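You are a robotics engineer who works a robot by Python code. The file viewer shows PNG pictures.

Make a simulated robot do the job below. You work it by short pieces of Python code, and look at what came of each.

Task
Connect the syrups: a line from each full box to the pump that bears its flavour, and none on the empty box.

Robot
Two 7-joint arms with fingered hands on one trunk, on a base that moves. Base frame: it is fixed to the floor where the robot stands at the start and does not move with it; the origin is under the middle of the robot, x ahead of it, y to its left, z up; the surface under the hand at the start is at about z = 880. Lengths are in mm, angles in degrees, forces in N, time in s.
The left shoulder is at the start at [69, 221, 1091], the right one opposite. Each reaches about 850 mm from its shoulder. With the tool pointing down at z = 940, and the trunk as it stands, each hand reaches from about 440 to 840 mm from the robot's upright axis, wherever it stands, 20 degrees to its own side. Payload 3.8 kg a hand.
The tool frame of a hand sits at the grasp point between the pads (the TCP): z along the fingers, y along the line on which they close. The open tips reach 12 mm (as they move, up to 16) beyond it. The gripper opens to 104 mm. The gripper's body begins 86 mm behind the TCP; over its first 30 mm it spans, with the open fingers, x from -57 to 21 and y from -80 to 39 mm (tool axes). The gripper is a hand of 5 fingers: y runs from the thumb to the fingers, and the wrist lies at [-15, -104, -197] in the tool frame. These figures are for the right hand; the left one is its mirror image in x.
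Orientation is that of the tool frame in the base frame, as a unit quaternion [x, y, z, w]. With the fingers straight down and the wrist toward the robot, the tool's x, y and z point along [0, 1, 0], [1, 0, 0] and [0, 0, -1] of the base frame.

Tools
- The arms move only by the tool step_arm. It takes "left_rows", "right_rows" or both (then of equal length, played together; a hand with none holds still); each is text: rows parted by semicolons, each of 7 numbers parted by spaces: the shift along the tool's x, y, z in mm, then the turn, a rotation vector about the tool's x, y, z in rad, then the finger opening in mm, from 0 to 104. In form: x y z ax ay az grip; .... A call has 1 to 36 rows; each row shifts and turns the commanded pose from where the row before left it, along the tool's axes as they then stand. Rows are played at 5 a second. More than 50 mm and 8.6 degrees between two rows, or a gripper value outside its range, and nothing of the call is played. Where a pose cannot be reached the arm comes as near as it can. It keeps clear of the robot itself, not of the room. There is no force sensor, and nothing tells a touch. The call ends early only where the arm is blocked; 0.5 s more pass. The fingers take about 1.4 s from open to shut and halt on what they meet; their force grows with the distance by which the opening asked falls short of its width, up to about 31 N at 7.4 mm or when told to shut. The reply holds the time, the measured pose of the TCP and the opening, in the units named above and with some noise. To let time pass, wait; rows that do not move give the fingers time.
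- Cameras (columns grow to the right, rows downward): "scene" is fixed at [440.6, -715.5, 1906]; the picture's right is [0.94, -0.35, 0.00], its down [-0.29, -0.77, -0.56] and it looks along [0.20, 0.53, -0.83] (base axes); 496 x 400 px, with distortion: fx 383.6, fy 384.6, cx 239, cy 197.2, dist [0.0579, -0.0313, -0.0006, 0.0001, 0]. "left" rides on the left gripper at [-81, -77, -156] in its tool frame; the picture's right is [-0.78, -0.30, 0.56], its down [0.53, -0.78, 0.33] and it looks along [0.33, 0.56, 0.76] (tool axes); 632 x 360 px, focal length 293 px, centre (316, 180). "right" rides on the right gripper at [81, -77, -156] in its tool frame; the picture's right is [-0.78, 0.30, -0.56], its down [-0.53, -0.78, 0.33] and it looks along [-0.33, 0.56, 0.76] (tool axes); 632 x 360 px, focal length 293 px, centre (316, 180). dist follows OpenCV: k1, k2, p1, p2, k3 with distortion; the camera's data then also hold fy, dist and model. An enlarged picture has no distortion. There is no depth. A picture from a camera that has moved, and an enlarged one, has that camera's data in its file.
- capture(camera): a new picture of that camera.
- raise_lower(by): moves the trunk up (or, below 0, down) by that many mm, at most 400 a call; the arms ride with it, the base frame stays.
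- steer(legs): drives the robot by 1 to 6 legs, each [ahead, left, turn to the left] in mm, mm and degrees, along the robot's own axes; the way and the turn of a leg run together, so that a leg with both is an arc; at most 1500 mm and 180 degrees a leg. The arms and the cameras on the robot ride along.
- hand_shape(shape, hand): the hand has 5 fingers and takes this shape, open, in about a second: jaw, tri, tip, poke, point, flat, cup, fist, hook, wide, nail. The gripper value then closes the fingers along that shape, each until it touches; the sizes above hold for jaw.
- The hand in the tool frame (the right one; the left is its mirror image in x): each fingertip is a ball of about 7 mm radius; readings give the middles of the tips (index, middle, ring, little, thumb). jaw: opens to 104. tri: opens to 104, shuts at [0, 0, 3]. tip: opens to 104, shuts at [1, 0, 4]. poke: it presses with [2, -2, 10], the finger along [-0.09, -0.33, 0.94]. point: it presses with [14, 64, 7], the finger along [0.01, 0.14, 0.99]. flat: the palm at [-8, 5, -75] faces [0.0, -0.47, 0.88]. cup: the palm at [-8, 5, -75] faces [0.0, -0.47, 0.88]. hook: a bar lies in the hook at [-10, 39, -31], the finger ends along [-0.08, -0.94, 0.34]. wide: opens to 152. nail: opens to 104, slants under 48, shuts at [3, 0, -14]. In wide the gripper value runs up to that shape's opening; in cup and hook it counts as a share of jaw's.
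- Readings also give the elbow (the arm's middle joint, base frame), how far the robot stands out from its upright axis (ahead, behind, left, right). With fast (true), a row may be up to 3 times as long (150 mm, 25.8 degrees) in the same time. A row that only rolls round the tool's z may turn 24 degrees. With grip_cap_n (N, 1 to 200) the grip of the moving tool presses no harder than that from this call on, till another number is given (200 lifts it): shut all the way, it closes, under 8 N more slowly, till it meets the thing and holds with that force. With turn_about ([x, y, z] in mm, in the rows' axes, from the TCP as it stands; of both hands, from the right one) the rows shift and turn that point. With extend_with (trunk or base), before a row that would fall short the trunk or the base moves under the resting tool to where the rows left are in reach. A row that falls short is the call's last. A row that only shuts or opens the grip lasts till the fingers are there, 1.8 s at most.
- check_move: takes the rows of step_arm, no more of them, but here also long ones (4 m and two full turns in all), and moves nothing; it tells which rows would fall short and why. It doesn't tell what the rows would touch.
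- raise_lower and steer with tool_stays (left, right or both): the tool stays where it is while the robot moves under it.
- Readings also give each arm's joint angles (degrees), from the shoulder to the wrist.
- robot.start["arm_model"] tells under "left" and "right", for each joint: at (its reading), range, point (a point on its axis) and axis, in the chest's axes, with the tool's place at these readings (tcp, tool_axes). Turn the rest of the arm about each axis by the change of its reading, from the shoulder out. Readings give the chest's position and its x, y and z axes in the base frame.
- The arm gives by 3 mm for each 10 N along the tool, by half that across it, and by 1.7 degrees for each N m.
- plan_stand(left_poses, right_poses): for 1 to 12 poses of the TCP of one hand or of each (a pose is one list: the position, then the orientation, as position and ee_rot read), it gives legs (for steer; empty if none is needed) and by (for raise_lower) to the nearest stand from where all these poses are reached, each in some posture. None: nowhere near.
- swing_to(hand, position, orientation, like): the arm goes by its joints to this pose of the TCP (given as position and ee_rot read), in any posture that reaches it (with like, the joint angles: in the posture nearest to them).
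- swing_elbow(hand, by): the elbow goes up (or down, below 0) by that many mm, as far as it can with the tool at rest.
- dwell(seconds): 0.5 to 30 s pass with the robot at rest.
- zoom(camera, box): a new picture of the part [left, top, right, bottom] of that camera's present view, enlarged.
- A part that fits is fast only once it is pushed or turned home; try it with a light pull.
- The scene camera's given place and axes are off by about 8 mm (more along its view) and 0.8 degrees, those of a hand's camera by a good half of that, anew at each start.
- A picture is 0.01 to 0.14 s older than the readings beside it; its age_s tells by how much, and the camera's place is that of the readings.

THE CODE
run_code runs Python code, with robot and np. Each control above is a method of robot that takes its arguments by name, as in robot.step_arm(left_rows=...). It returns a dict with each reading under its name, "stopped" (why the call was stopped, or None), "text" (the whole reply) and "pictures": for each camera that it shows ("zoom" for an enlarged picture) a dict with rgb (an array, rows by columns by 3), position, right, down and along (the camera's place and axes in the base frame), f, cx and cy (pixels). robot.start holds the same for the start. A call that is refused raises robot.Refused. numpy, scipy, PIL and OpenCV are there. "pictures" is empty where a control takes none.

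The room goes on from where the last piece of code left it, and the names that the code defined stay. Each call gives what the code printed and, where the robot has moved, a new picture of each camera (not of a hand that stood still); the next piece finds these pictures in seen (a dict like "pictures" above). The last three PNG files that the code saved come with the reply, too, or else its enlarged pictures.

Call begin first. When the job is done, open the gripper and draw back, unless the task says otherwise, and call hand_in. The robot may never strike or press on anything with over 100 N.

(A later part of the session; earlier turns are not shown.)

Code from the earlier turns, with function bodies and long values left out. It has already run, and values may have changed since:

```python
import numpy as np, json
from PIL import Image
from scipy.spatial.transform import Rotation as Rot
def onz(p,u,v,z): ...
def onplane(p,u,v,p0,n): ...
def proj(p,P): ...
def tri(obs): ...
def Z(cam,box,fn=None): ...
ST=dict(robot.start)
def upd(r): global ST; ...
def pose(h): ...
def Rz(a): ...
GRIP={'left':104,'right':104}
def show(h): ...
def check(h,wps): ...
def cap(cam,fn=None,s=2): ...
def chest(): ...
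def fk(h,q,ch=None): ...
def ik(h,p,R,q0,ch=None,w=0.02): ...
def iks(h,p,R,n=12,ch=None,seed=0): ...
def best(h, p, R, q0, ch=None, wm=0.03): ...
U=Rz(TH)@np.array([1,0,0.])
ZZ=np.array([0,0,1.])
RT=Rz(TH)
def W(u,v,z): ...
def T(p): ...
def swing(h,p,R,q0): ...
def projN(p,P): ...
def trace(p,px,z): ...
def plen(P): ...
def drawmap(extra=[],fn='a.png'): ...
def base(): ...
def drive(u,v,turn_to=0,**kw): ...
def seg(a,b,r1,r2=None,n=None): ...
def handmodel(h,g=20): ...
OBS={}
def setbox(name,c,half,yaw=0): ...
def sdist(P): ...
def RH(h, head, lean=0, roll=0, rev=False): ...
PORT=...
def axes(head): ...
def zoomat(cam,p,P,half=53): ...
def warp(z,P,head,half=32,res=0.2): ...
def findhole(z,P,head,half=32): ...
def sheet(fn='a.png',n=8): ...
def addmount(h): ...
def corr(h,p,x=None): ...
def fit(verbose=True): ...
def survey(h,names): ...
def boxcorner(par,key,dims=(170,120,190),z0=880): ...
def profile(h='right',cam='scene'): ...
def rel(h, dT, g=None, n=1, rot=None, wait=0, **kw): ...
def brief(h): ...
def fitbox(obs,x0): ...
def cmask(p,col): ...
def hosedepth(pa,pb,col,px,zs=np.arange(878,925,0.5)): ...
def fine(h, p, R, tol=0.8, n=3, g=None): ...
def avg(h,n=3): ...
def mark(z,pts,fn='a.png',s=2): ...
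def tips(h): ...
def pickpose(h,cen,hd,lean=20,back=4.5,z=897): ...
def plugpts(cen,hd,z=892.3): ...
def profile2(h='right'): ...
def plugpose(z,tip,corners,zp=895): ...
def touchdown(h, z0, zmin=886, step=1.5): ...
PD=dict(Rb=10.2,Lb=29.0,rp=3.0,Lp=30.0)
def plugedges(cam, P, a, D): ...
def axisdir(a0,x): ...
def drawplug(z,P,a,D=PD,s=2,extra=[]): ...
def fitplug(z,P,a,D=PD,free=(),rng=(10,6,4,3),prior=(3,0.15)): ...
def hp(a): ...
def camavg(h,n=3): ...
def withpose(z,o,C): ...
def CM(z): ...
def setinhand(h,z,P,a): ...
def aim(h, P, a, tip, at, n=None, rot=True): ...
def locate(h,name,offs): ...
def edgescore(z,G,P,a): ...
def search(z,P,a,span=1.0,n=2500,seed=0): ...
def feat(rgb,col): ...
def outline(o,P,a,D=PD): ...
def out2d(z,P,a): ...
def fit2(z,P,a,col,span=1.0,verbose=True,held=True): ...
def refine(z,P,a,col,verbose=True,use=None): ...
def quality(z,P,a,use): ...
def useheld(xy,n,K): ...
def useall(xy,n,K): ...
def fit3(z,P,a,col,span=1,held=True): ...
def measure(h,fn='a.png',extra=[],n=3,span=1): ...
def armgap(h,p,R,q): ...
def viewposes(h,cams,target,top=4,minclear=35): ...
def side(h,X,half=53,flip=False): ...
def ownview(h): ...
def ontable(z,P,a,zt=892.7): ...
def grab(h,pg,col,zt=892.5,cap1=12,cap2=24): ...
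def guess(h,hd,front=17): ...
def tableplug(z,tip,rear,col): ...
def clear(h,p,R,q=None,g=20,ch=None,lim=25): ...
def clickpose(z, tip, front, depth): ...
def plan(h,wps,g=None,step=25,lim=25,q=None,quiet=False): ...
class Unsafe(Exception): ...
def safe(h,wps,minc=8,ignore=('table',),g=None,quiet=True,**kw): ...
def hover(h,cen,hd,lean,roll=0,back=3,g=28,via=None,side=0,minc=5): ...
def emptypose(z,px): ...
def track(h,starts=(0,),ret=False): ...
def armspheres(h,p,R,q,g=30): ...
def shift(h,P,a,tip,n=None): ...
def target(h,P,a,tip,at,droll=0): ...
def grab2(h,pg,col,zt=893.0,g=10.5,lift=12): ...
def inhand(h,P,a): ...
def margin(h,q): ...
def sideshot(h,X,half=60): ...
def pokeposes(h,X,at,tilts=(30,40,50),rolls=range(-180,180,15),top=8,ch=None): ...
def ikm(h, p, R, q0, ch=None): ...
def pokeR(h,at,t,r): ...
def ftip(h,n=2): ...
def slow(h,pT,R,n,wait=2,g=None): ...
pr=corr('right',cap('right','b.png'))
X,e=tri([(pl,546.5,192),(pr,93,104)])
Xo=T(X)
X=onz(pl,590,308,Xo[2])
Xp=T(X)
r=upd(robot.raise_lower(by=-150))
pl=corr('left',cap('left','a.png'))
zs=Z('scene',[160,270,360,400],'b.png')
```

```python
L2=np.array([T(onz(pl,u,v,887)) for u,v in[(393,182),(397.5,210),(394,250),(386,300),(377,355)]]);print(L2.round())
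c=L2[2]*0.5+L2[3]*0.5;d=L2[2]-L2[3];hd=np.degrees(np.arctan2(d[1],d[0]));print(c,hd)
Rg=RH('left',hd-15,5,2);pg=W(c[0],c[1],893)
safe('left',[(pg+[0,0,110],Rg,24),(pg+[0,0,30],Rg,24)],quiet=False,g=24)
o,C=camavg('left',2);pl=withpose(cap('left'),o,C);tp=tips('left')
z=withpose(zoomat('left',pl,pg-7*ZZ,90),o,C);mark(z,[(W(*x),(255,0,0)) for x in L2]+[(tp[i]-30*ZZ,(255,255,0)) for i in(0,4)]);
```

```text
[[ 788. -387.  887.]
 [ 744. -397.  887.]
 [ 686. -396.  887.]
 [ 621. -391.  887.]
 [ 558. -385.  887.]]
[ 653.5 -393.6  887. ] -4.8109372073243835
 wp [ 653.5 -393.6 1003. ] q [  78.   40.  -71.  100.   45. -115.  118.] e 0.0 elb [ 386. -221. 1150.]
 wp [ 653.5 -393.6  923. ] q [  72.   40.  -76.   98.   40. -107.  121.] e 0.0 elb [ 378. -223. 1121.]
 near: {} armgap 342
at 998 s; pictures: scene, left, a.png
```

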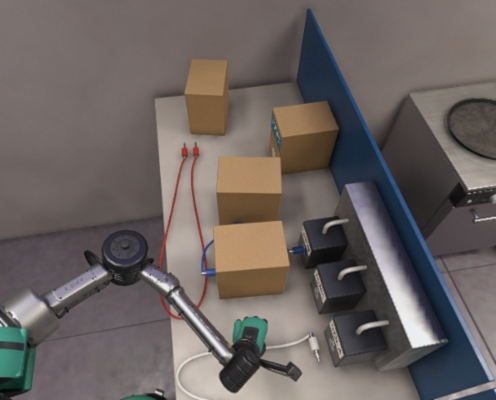

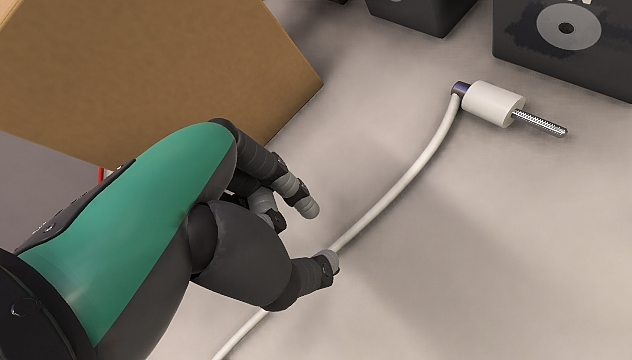

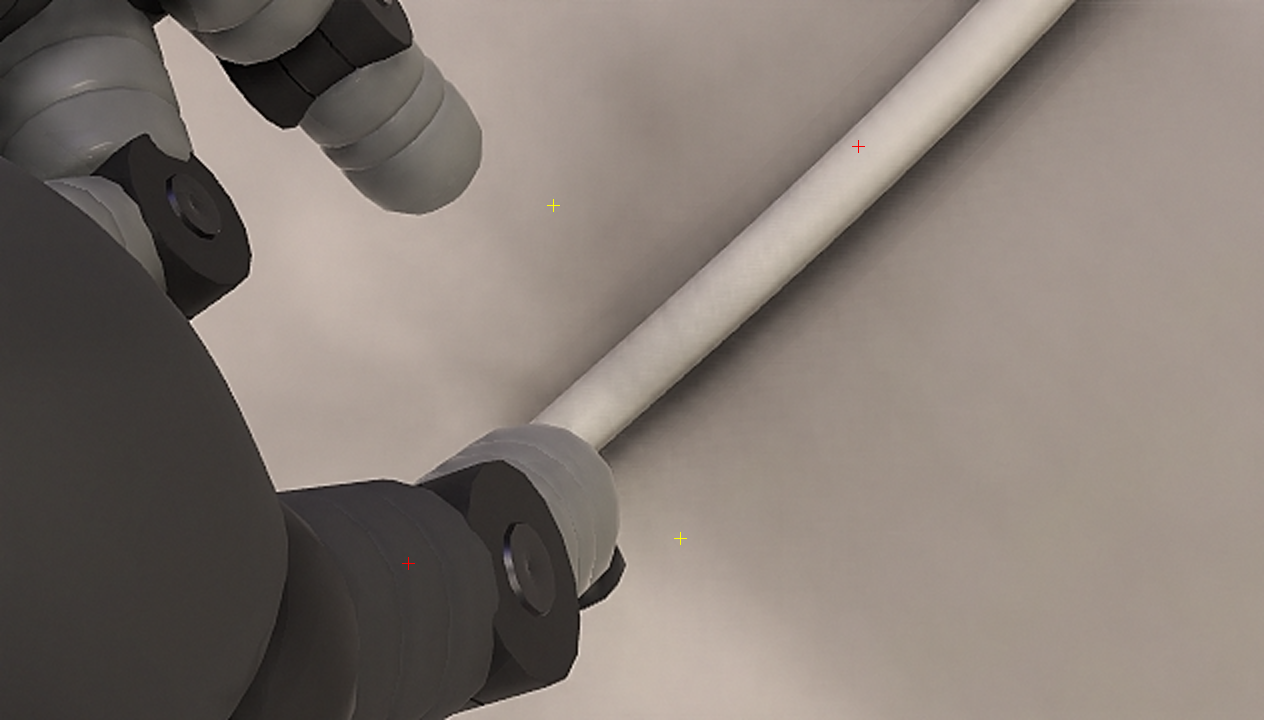

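```python
pm,_=avg('left',1);d=T(pg-pm);rel('left',[d[0],d[1],900-pm[2]],n=4,wait=2);pm,_=avg('left',1)
rel('left',[0,0,892.5-pm[2]],n=3,wait=1)
rel('left',[0,0,0],g=10,wait=1);rel('left',[0,0,0],g=2,wait=2);print('w',ST['left_width'],ST['left_fingertips'][0],ST['left_fingertips'][4])
rel('left',[0,0,10],n=2);rel('left',[-95,45,0],rot=[0,0,-12],n=12,wait=1);rel('left',[0,0,-6],n=2,wait=1);print('w',ST['left_width'])
rel('left',[0,0,0],g=24,wait=2);rel('left',[30,-10,130],n=6,wait=1)
pl=corr('left',cap('left'));zs=Z('scene',[160,270,360,400],'b.png')
```

```text
w 0.0 [-2.2, 4.2, 4.3] [-0.4, -3.9, 4.6]
w 0.0
at 1012 s; pictures: scene, left, b.png
```

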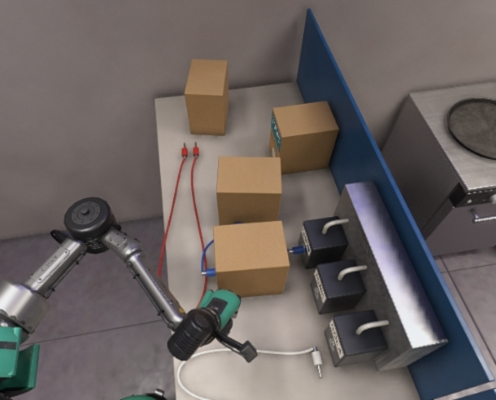

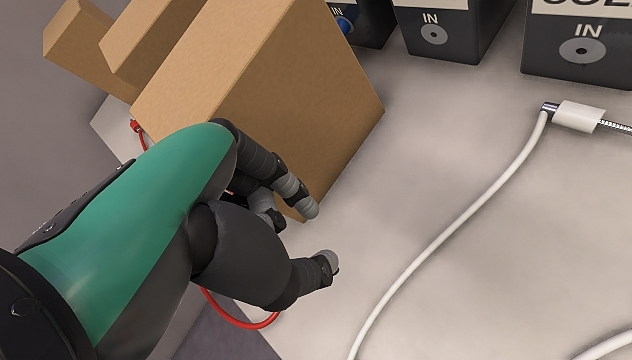

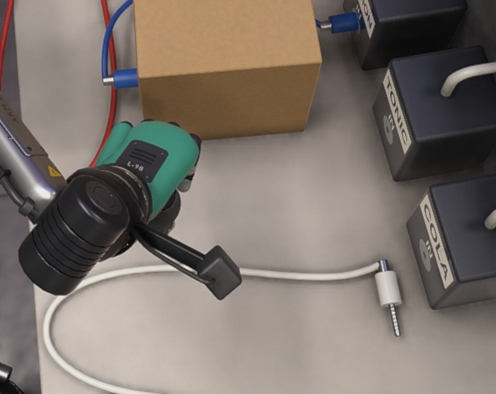

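```python
L2=np.array([T(onz(pl,u,v,z_)) for u,v,z_ in[(547,108,893),(538,132,890),(520,163,888),(480,207,887),(420,262,887)]]);print(L2.round(1))
c=L2[1]*0.6+L2[2]*0.4;d=L2[0]-L2[2];hd=np.degrees(np.arctan2(d[1],d[0]));print(c,hd)
Rg=RH('left',min(hd,5)-5,5,1);pg=W(c[0],c[1],893)
safe('left',[(pg+[0,0,130],Rg,22),(pg+[0,0,25],Rg,22)],quiet=False,g=24)
o,C=camavg('left',2);pl=withpose(cap('left'),o,C);tp=tips('left')
z=withpose(zoomat('left',pl,pg-4*ZZ,70),o,C);mark(z,[(W(*x),(255,0,0)) for x in L2]+[(tp[i]-25*ZZ,(255,255,0)) for i in(0,4)]);
```

```text
[[ 788.1 -419.6  893. ]
 [ 764.8 -422.7  890. ]
 [ 732.3 -422.6  888. ]
 [ 680.2 -412.4  887. ]
 [ 607.7 -392.   887. ]]
[ 751.8 -422.7  889.2] 2.9798722427963367
 wp [ 751.8 -422.7 1023. ] q [  92.   15.  -82.   54.   50. -111.  121.] e 0.0 elb [ 442. -341. 1200.]
 wp [ 751.8 -422.7  918. ] q [  83.   13.  -85.   50.   48. -101.  125.] e 0.0 elb [ 438. -350. 1154.]
 near: {} armgap 342
at 1015 s; pictures: scene, left, a.png
```

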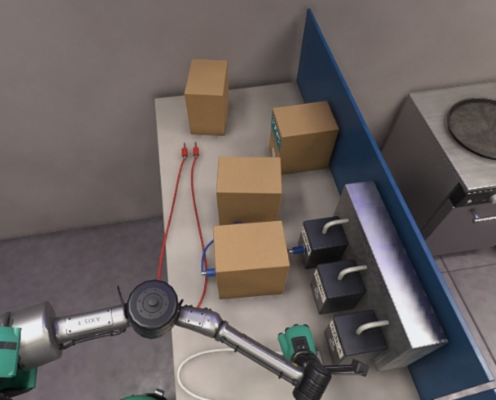

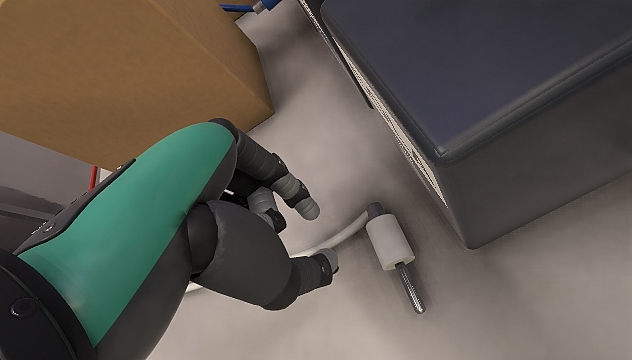

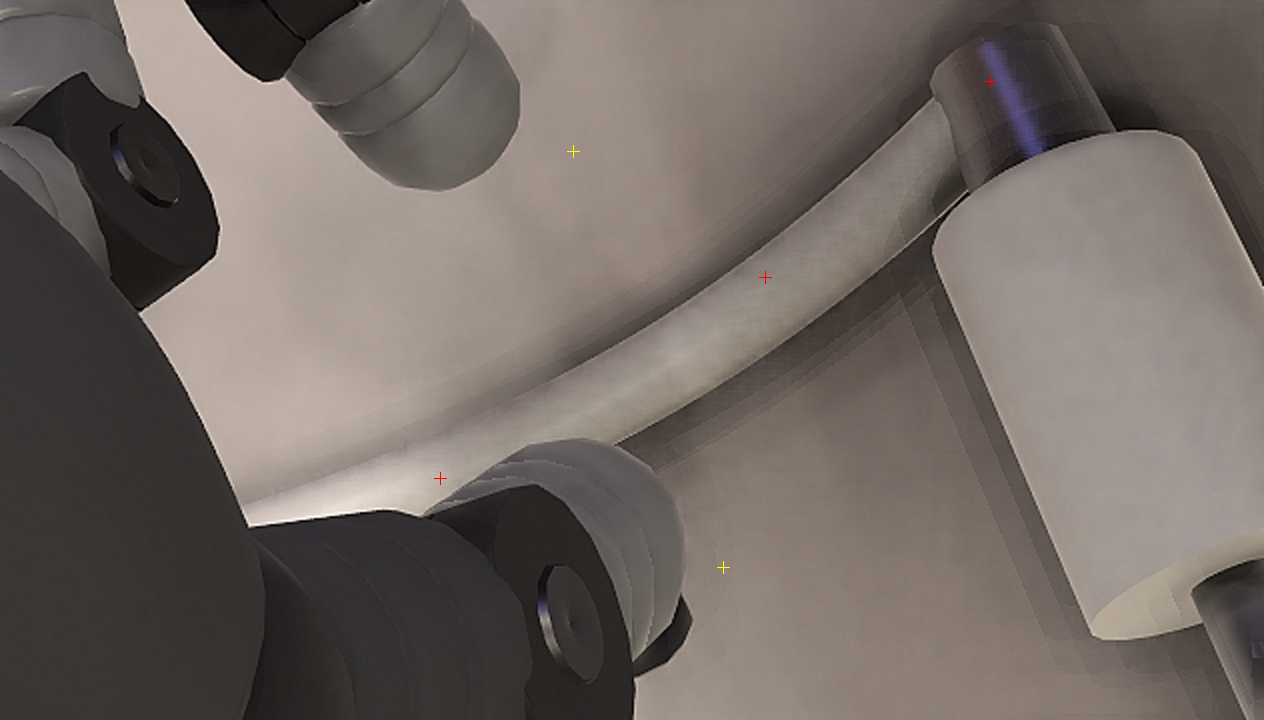

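```python
pg=W(761,-422,893)
pm,_=avg('left',1);d=T(pg-pm);rel('left',[d[0],d[1],900-pm[2]],n=4,wait=2);pm,_=avg('left',2)
rel('left',[0,0,891-pm[2]],n=3,wait=1);print(T(avg('left',1)[0]))
upd(robot.step_arm(left_rows='0 0 0 0 0 0 0; 0 0 0 0 0 0 0',grip_cap_n=10));GRIP['left']=0;print('w',ST['left_width'],ST['left_fingertips'][0],ST['left_fingertips'][4])
rel('left',[0,0,9],n=2,wait=1);print('w',ST['left_width'],ST['left_fingertips'][0],ST['left_fingertips'][4])
if ST['left_fingertips'][0][1]-ST['left_fingertips'][4][1]>11:
    rel('left',[-100,70,0],rot=[0,0,-15],n=14,wait=1);print('w',ST['left_width'],ST['left_fingertips'][0],ST['left_fingertips'][4])
Z('left',[250,170,460,290],'a.png');
```

```text
[ 760.8 -421.   893. ]
w 0.0 [-0.8, 5.9, 5.2] [0.1, -11.5, 3.7]
w 0.0 [-0.8, 5.9, 5.2] [0.1, -11.5, 3.7]
w 0.0 [-0.8, 5.9, 5.2] [0.1, -11.5, 3.7]
at 1025 s; pictures: scene, left, a.png
```

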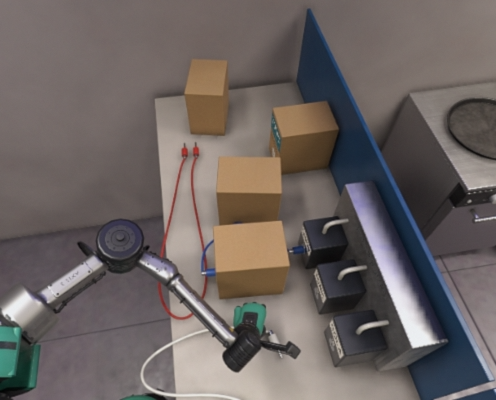

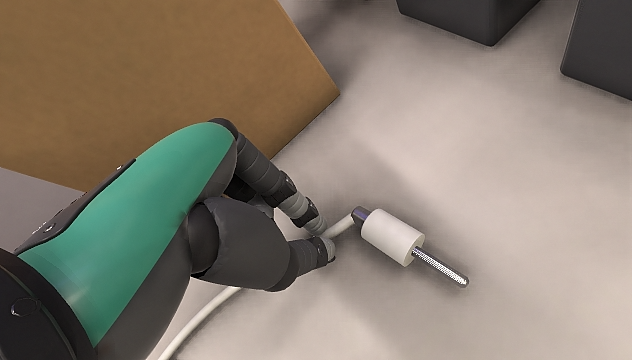

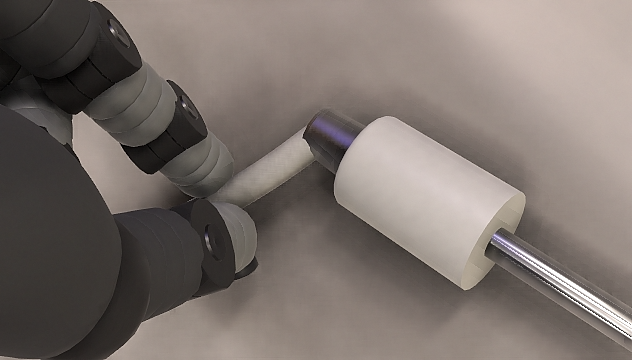

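```python
rel('left',[0,0,-6],n=2,wait=1)
upd(robot.step_arm(left_rows='0 0 0 0 0 0 22; 0 0 0 0 0 0 22',grip_cap_n=200));GRIP['left']=22
rel('left',[0,0,110],n=5,wait=1)
upd(robot.hand_shape(shape='tri',hand='left'));GRIP['left']=30
pg,Rg=pickpose('left',(731,-622),-120,lean=8,back=3,z=893.5)
w=[(W(700,-520,1080),RH('left',-70,8,0),30),(pg+[0,0,170],Rg,30),(pg+[0,0,90],Rg,30)]
plan('left',w+[(pg,Rg)],g=30,lim=40);print(check('left',w+[(pg,Rg)])[:200])
```

```text
wp [ 700. -520. 1080.] q [102.  35. -89.  97.  61. -82.  85.] e 0.0 elb [ 406. -243. 1242.]
 wp [ 732.5 -619.4 1063.5] q [ 95.  23. -82.  74.  81. -61.  24.] e 0.0 elb [ 433. -299. 1213.]
 wp [ 732.5 -619.4  983.5] q [ 88.  24. -85.  75.  76. -53.  25.] e 0.0 elb [ 431. -297. 1179.]
 wp [ 732.5 -619.4  893.5] q [ 80.  22. -89.  70.  72. -44.  25.] e 0.0 elb [ 427. -307. 1140.]
 near: {'cupO': (18, ('hand', [-9.0, 21.0, 4.0]), [732.0, -619.0, 953.0]), 'table': (2, ('hand', [9.0, 21.0, 4.0]), [732.0, -619.0, 893.0])} armgap 289
every row is in reach
left fingertips at the last pose, as now bent (base frame): [[637.0, -790.0, 894.0], [645.0, -775.0, 890.0], [616.0, -717.0, 947.0], [623.0, -708.0, 952.0], [556.0, -709.0, 894.0
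at 1030 s; pictures: scene, left
```

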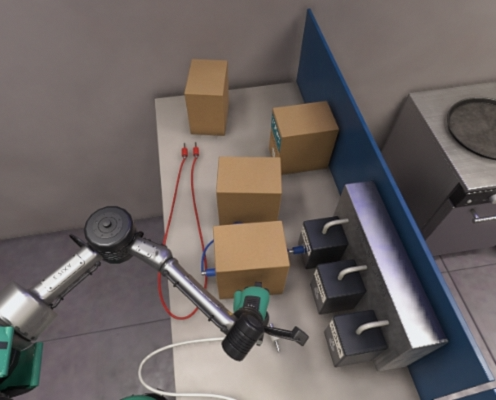

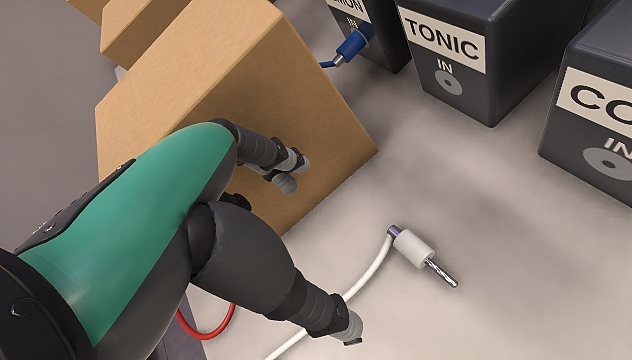

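```python
rel('left',[0,0,0],g=30,wait=1)
safe('left',w,g=30)
o,C=camavg('left',2);pl=withpose(cap('left'),o,C)
z=withpose(zoomat('left',pl,W(725,-632,893),55),o,C);Image.fromarray(z['rgb']).save('a.png')
```

```text
near: {'cupO': (22, ('hand', [-9.0, 21.0, 4.0]), [732.0, -619.0, 983.0])} armgap 289
at 1037 s; pictures: scene, left, a.png
```

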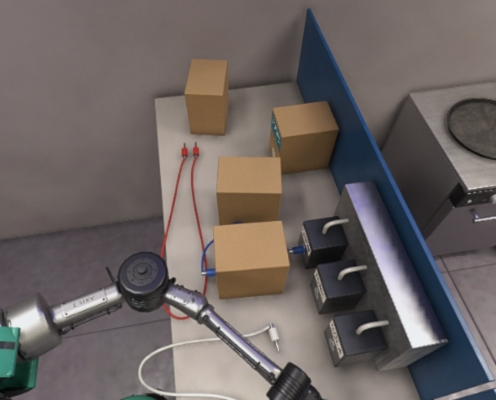

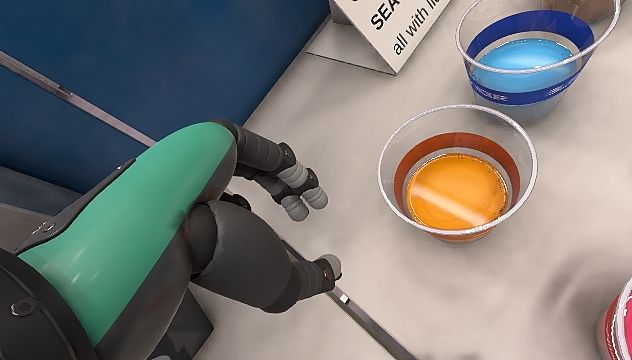

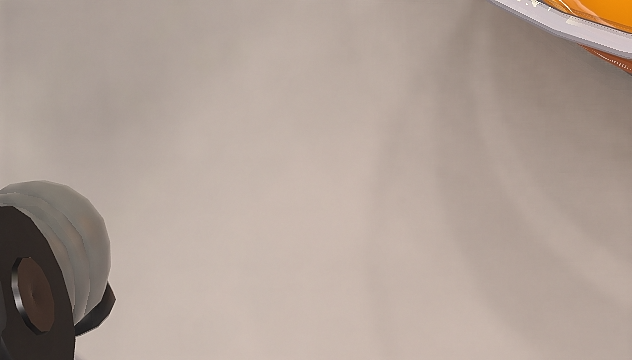

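```python
safe('left',[(W(730,-600,1080),None),(W(660,-490,1090),RH('left',-70,8,0))],g=30)
o,C=camavg('left',1);pl=withpose(cap('left','a.png'),o,C)
```

```text
near: {} armgap 306
err [-4.2  2.7  1. ] 0.2
left p [ 551.2 -603.3 1091. ] x [-0.16, 0.98, -0.14] y [0.99, 0.16, 0.0] z [0.03, -0.14, -0.99] w 29.0 elb [329.2, -266.7, 1249.6] q [103.6, 45.1, -88.1, 109.8, 62.5, -84.8, 87.4] t 1040.3
at 1041 s; pictures: scene, left, a.png
```

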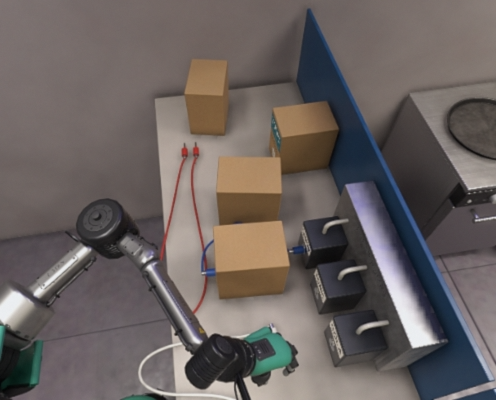

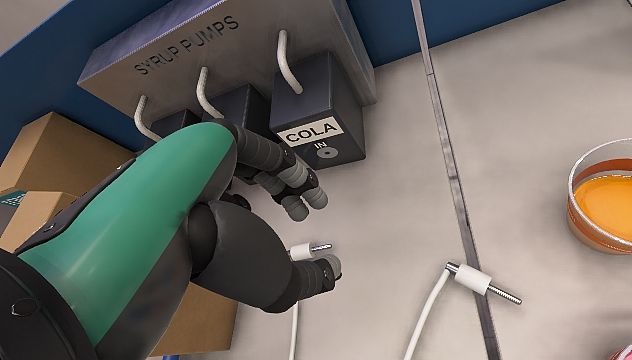

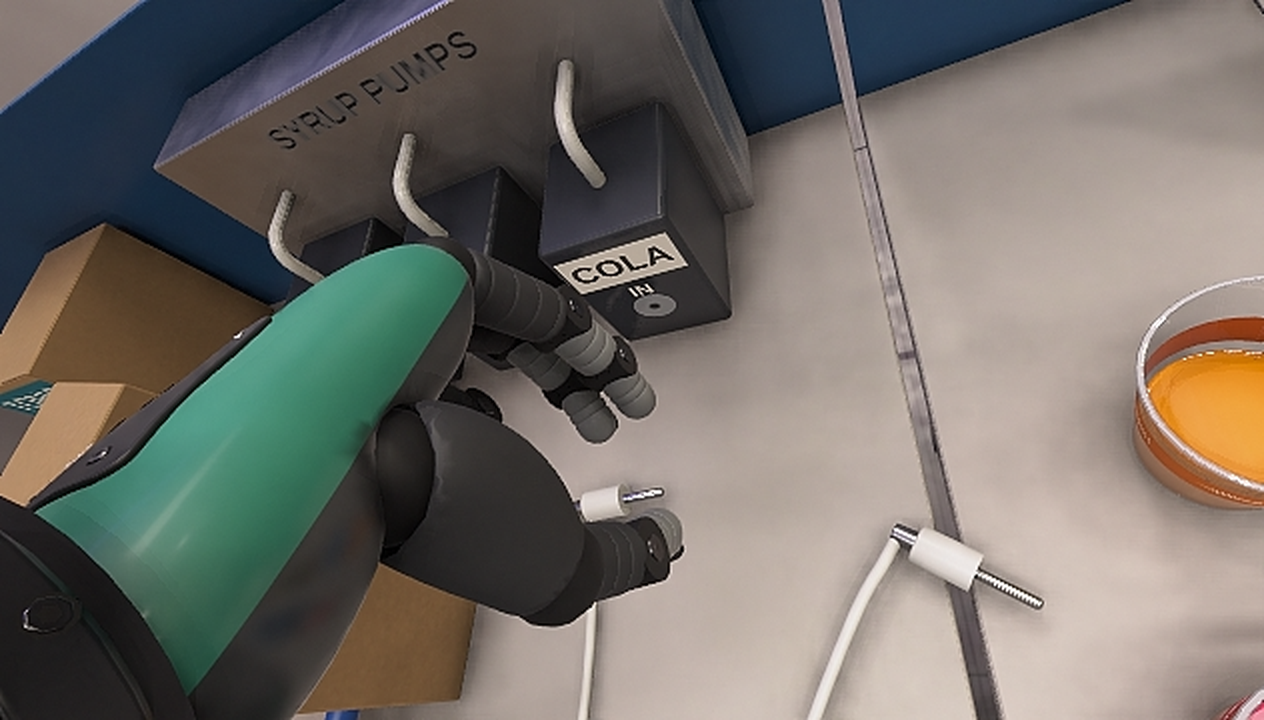

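```python
t_=T(onz(pl,521,302,893));r_=T(onz(pl,458,271,893));a_=(t_-r_)/np.linalg.norm(t_-r_);cen=r_+a_*14.5;hd=np.degrees(np.arctan2(a_[1],a_[0]));print(cen,hd,np.linalg.norm(t_-r_))
pg,Rg=pickpose('left',cen,hd,lean=8,back=3,z=893.5)
w=[(pg+[0,0,150],Rg,32),(pg+[0,0,50],Rg,32)]
plan('left',w+[(pg,Rg)],g=32,lim=40);safe('left',w,g=32)
o,C=camavg('left',2);pl=withpose(cap('left'),o,C)
z=withpose(zoomat('left',pl,W(*(cen+a_*12)),60),o,C);Image.fromarray(z['rgb']).save('a.png');print([proj(z,x).round() for x in plugpts(cen,hd)])
```

```text
[ 649.7 -574.3  893. ] -123.05569244799338 58.7942753684155
 wp [ 651.3 -571.8 1043.5] q [ 94.  41. -86. 100.  80. -58.  31.] e 0.0 elb [ 389. -217. 1213.]
 wp [ 651.3 -571.8  943.5] q [ 86.  41. -91.  99.  71. -48.  32.] e 0.0 elb [ 388. -219. 1174.]
 wp [ 651.3 -571.8  893.5] q [ 81.  39. -93.  96.  66. -43.  33.] e 0.0 elb [ 388. -225. 1153.]
 near: {'table': (2, ('hand', [9.0, 22.0, 4.0]), [651.0, -572.0, 893.0])} armgap 334
 near: {} armgap 334
[array([521.,  80.]), array([333., 173.]), array([246., 217.]), array([161., 259.]), array([ 90., 294.])]
at 1045 s; pictures: scene, left, a.png
```

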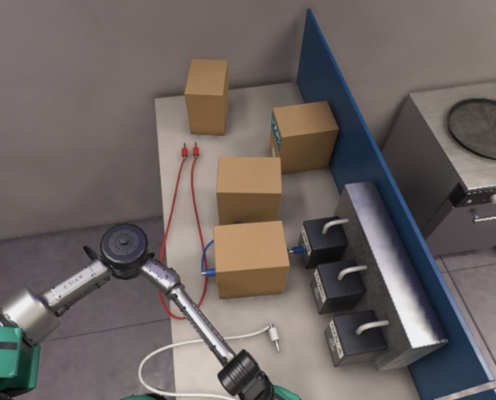

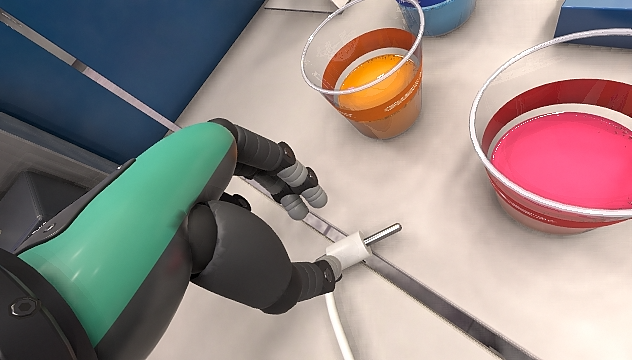

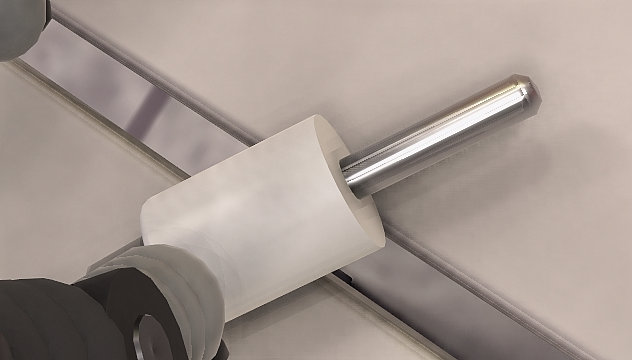

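```python
cen,hd=tableplug(z,(540,92),(168,268),'white');print(cen,hd)
pg,Rg=pickpose('left',cen,hd,lean=8,back=3,z=893.5)
rel('left',[0,0,0],g=28);pm,Rm=fine('left',pg+[0,0,30],Rg);print(T(pm),T(pg))
grab2('left',pg,'white',zt=893.0,g=10.5,lift=15)
guess('left',hd,17.5);P,a,z=measure('left',n=1);inhand('left',P,a)
```

```text
q 75.7 fit n 85 in 73 med 0.14;[ 638.1 -587.   894.9] (-123.3, 0.1)
[ 647.  -574.8  892.7] -123.3
[ 648.9 -572.1  924.8] [ 648.7 -572.3  893.5]
low [ 649.5 -572.7  900.8]
touch [ 647.2 -571.6  893.5]
w 15.7
w 16.5 [[-8.2, 15.9, 3.5], [9.4, 15.3, 4.1], [24.1, -3.9, -66.3], [37.2, -6.2, -71.3], [0.3, -13.6, 1.6]]
 q 69.5 fit n 70 in 62 med 0.29; front [ 637.3 -587.4  907.7] tip [ 620.9 -611.8  908.1] head,pitch (-123.8, 0.8) w 15.2
 in tool: front [-17.2   0.    3. ] axis [-1.  -0.   0.1] tips [[-9.0, 15.1, 3.7], [9.2, 14.9, 3.1], [0.3, -13.6, 1.6]]
at 1064 s; pictures: scene, left, b.png, a.png
```

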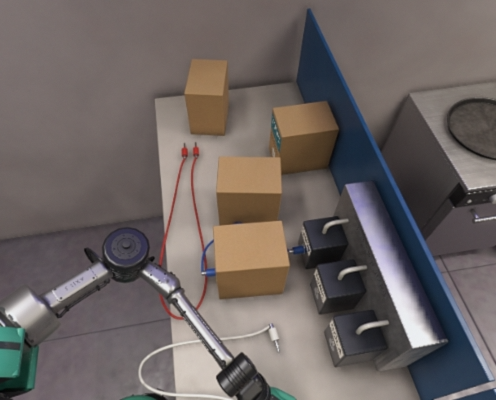

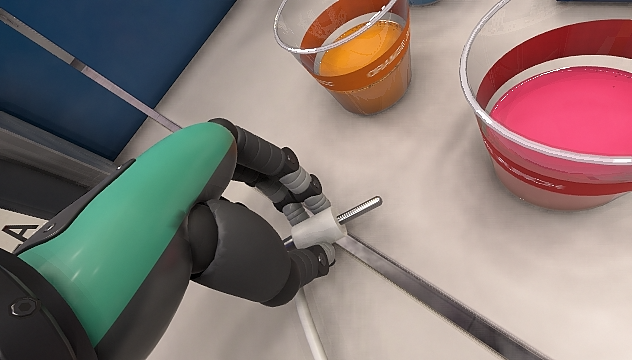

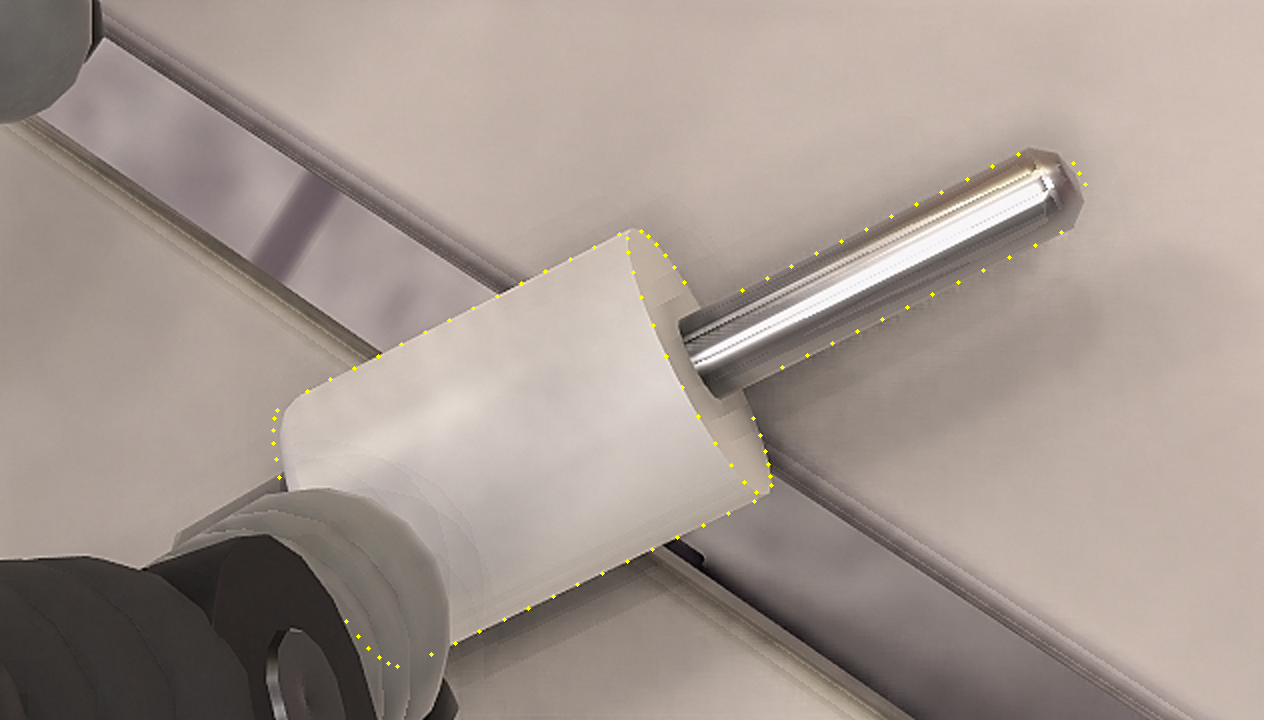

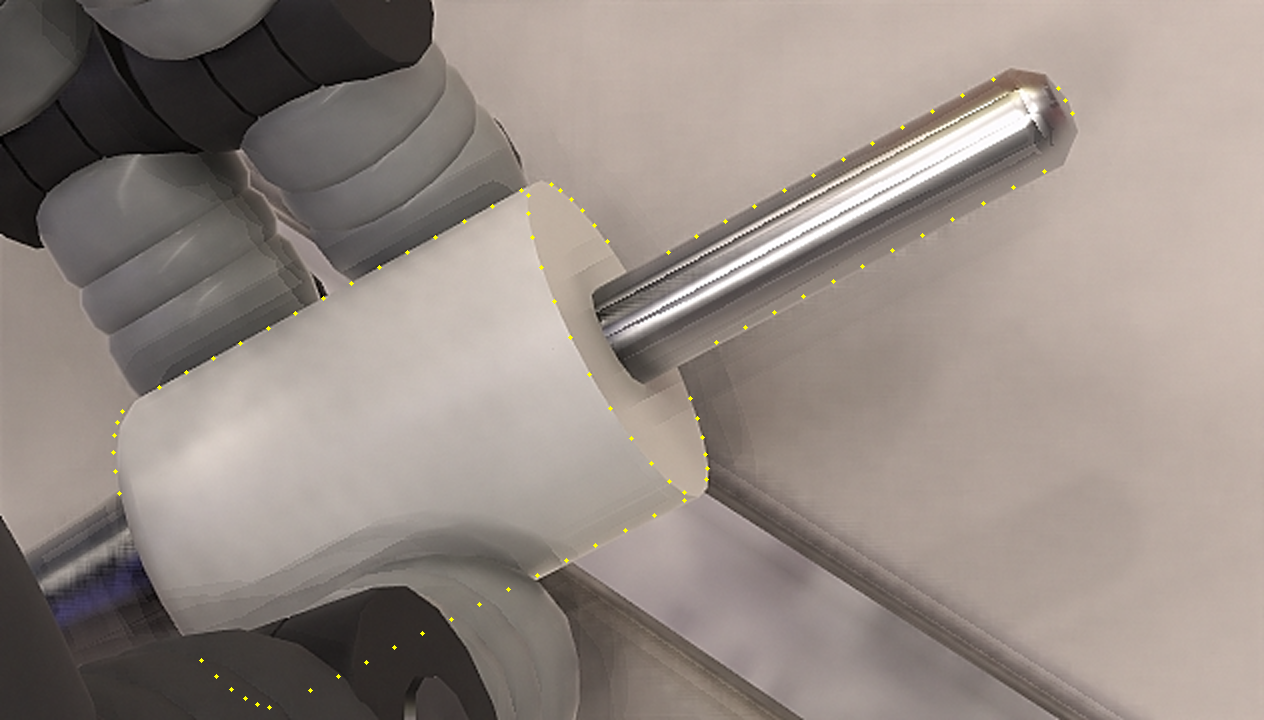

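```python
H=PORT['pcola'][0];at=U.copy();aT=T(at)
pt,Rt=target('left',P,a,H-at*52+3*ZZ,at,droll=0)
Rt=RH('left',0,9,8)
w=[(W(655,-555,932),RH('left',-110,8,0)),(W(690,-490,934),RH('left',-55,8,3)),(pt,Rt)]
safe('left',w,quiet=False,step=14,astep=5)
P,a,z=measure('left',n=2)
o,C=z['position'],CM(z);full=withpose(dict(f=292.8,cx=316.,cy=180.),o,C);print('cam',T(o))
zh=withpose(zoomat('left',full,H),o,C);uv,s,vis=findhole(zh,H,0);Image.fromarray(vis).save('b.png');print(s,T(onplane(zh,uv[0],uv[1],H,at)),T(onz(zh,uv[0],uv[1],925.5)))
```

```text
wp [ 655. -555.  932.] q [ 85.  42. -92. 102.  58. -51.  52.] e 0.0 elb [ 384. -213. 1169.]
 wp [ 690. -490.  934.] q [ 84.  36. -89.  96.  46. -83. 102.] e 0.0 elb [ 401. -240. 1164.]
 wp [ 754.8 -379.8  928.4] q [ 83.  25. -83.  60.  52. -97. 128.] e 0.0 elb [ 425. -292. 1158.]
 near: {} armgap 342
 q 58.5 fit n 66 in 52 med 0.27; front [ 774.9 -379.2  926.2] tip [ 804.3 -379.1  926.9] head,pitch (0.2, 1.2) w 15.7
cam [ 813.3 -434.3 1097.7]
0.8044943809509277 [ 824.8 -423.6  908. ] [ 823.8 -424.5  925.5]
at 1071 s; pictures: scene, left, a.png, b.png
```

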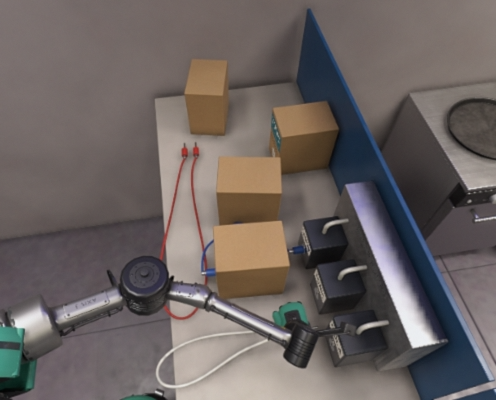

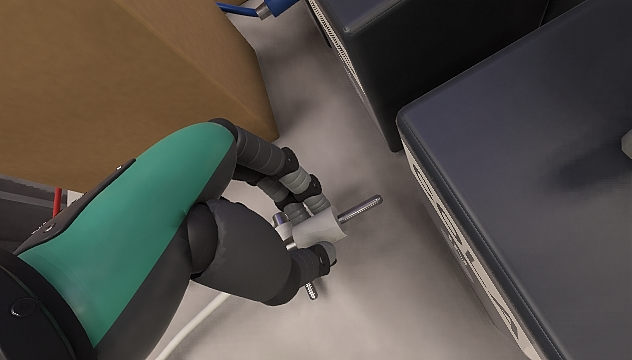

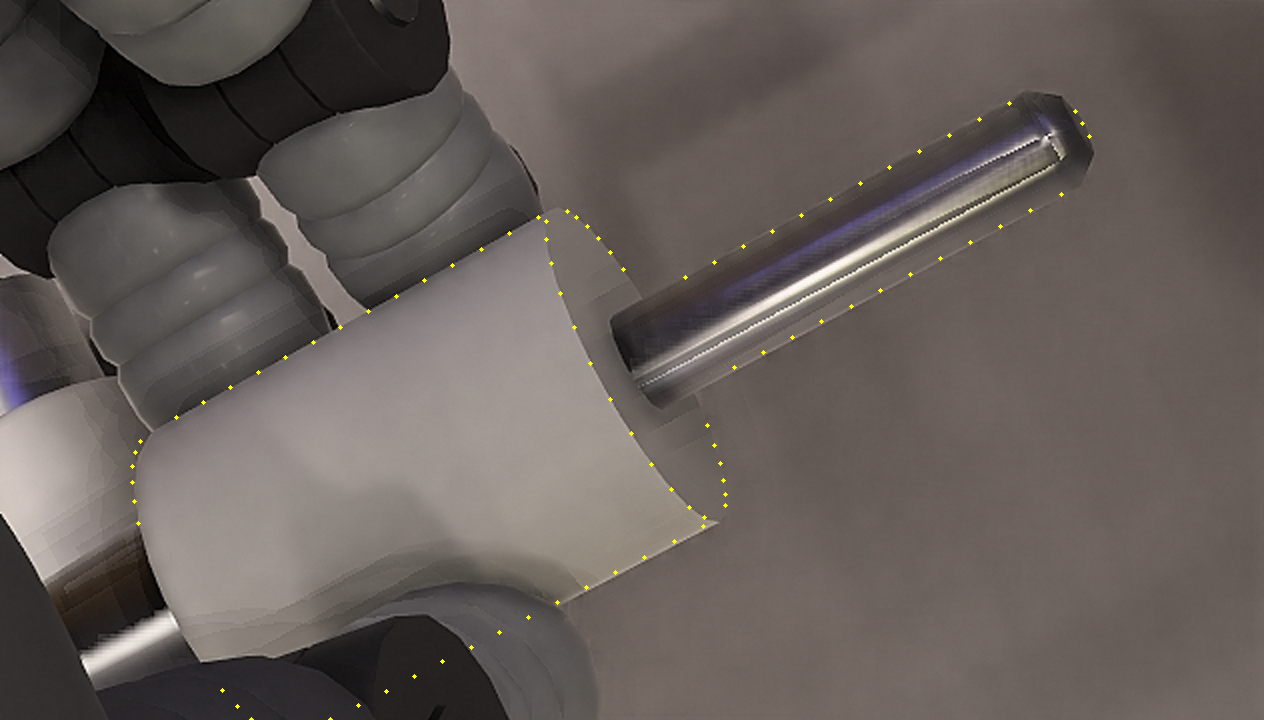

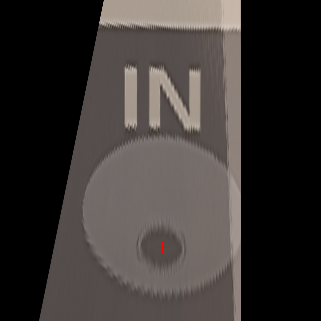

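```python
def rvab(a,b):
    ax=np.cross(a,b);return ax/max(np.linalg.norm(ax),1e-9)*np.arctan2(np.linalg.norm(ax),a@b)
def target(h,P,a,tip,at,droll=0):
    p,R=pose(h);Rr=Rot.from_rotvec(at*np.radians(droll)*(1 if h=='right' else -1)).as_matrix()@Rot.from_rotvec(rvab(a,at)).as_matrix()
    return tip+Rr@(p-(P+a*PD['Lp'])),Rr@R
def hole(h,H,hd,n=3):
    o,C=camavg(h,n);full=withpose(dict(f=292.8,cx=316.,cy=180.),o,C);at=RT@Rz(hd)@np.array([1.,0,0])
    zh=withpose(zoomat(h,full,H),o,C);uv,s,vis=findhole(zh,H,hd);Image.fromarray(vis).save('b.png')
    print('cam',T(o),'score',round(s,2),'on face',T(onplane(zh,uv[0],uv[1],H,at)),'on z',T(onz(zh,uv[0],uv[1],925.5)));return zh,uv
aim('left',P,a,H-at*70+2*ZZ,at)
zh,uv=hole('left',H,0)
cams=[W(u,v,z) for u in(700,750,790) for v in(-620,-680) for z in(1040,1090)]
VP=viewposes('right',cams,H-at*10,top=6,minclear=45)
```

```text
move [-49.5 -43.9   1.5] rot [-0.   1.2 -0.2]
cam [ 767.5 -477.6 1099.4] score 0.8 on face [ 824.8 -424.2  923.2] on z [ 824.1 -424.9  925.5]
at 1075 s; pictures: scene, left, b.png
```

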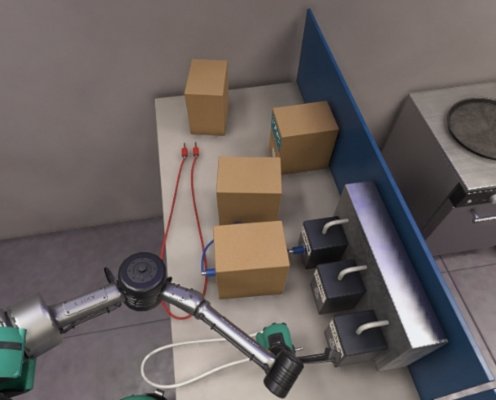

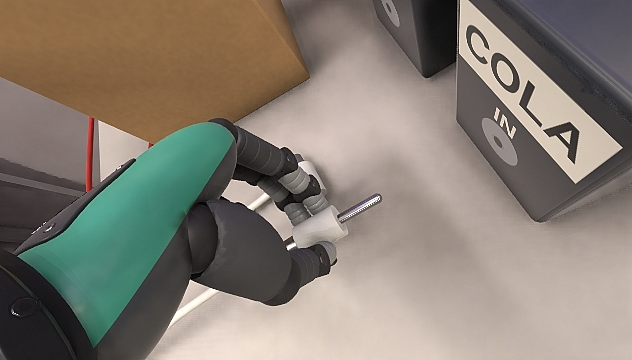

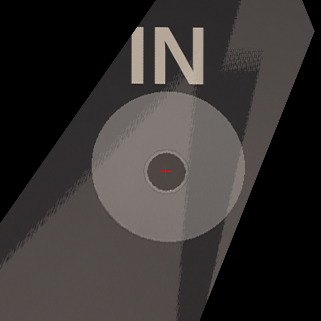

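```python
H=W(824.1,-424.8,925.5);PORT['pcola']=[H,0]
P,a,z=measure('left',fn=None,n=2)
aim('left',P,a,H-at*14,at)
P,a,z=measure('left',n=3)
Z('scene',[270,305,370,385],'b.png');
```

```text
q 62.1 fit n 70 in 53 med 0.32; front [ 724.9 -422.5  928.1] tip [ 754.4 -421.5  927.4] head,pitch (1.8, -1.4) w 15.9
 move [55.7 -1.8 -3. ] rot [-0.  -1.4 -1.8]
 q 67.8 fit n 70 in 55 med 0.37; front [ 779.9 -426.2  924.3] tip [ 809.3 -427.8  924.7] head,pitch (-3.0, 0.7) w 15.8
at 1079 s; pictures: scene, left, a.png, b.png
```

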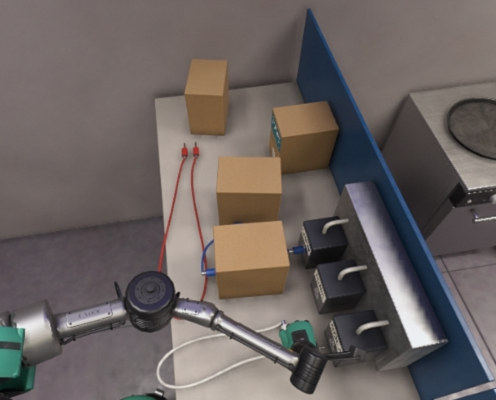

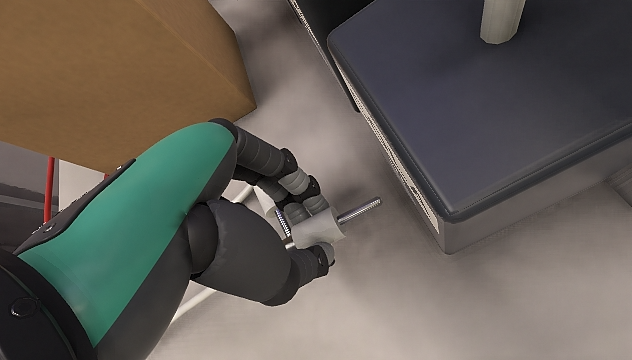

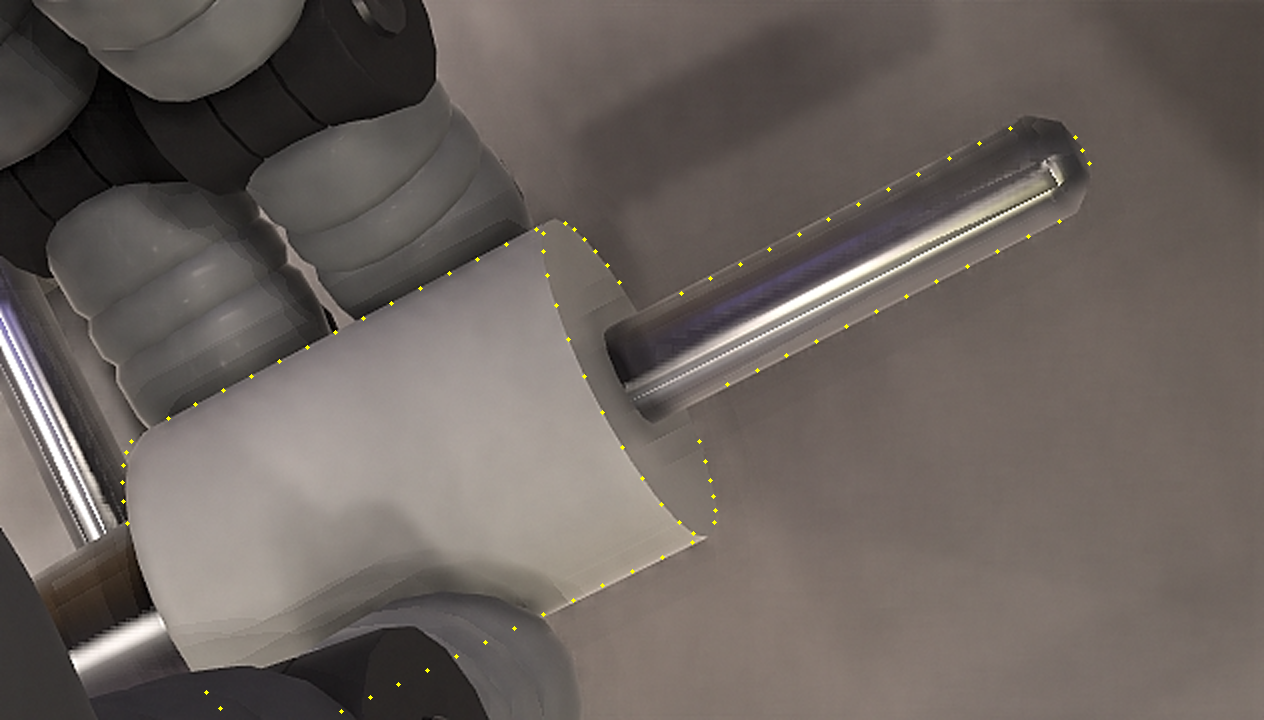

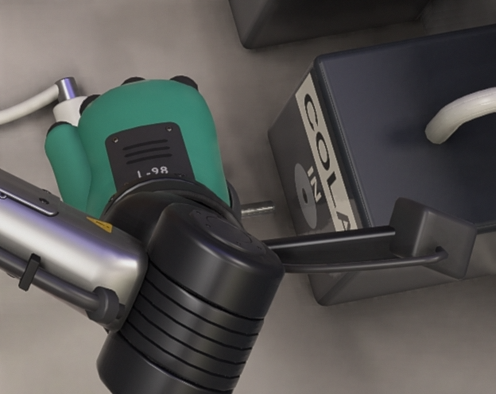

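```python
aim('left',P,a,H-at*10,at)
P,a,z=measure('left',n=3)
zs=Z('scene',[303,332,353,362],'b.png');
```

```text
move [4.7 0.5 1.4] rot [0.  0.7 3. ]
 q 60.9 fit n 67 in 52 med 0.29; front [ 785.7 -426.   926.8] tip [ 815.2 -425.6  927.1] head,pitch (0.9, 0.6) w 16.0
at 1082 s; pictures: scene, left, a.png, b.png
```

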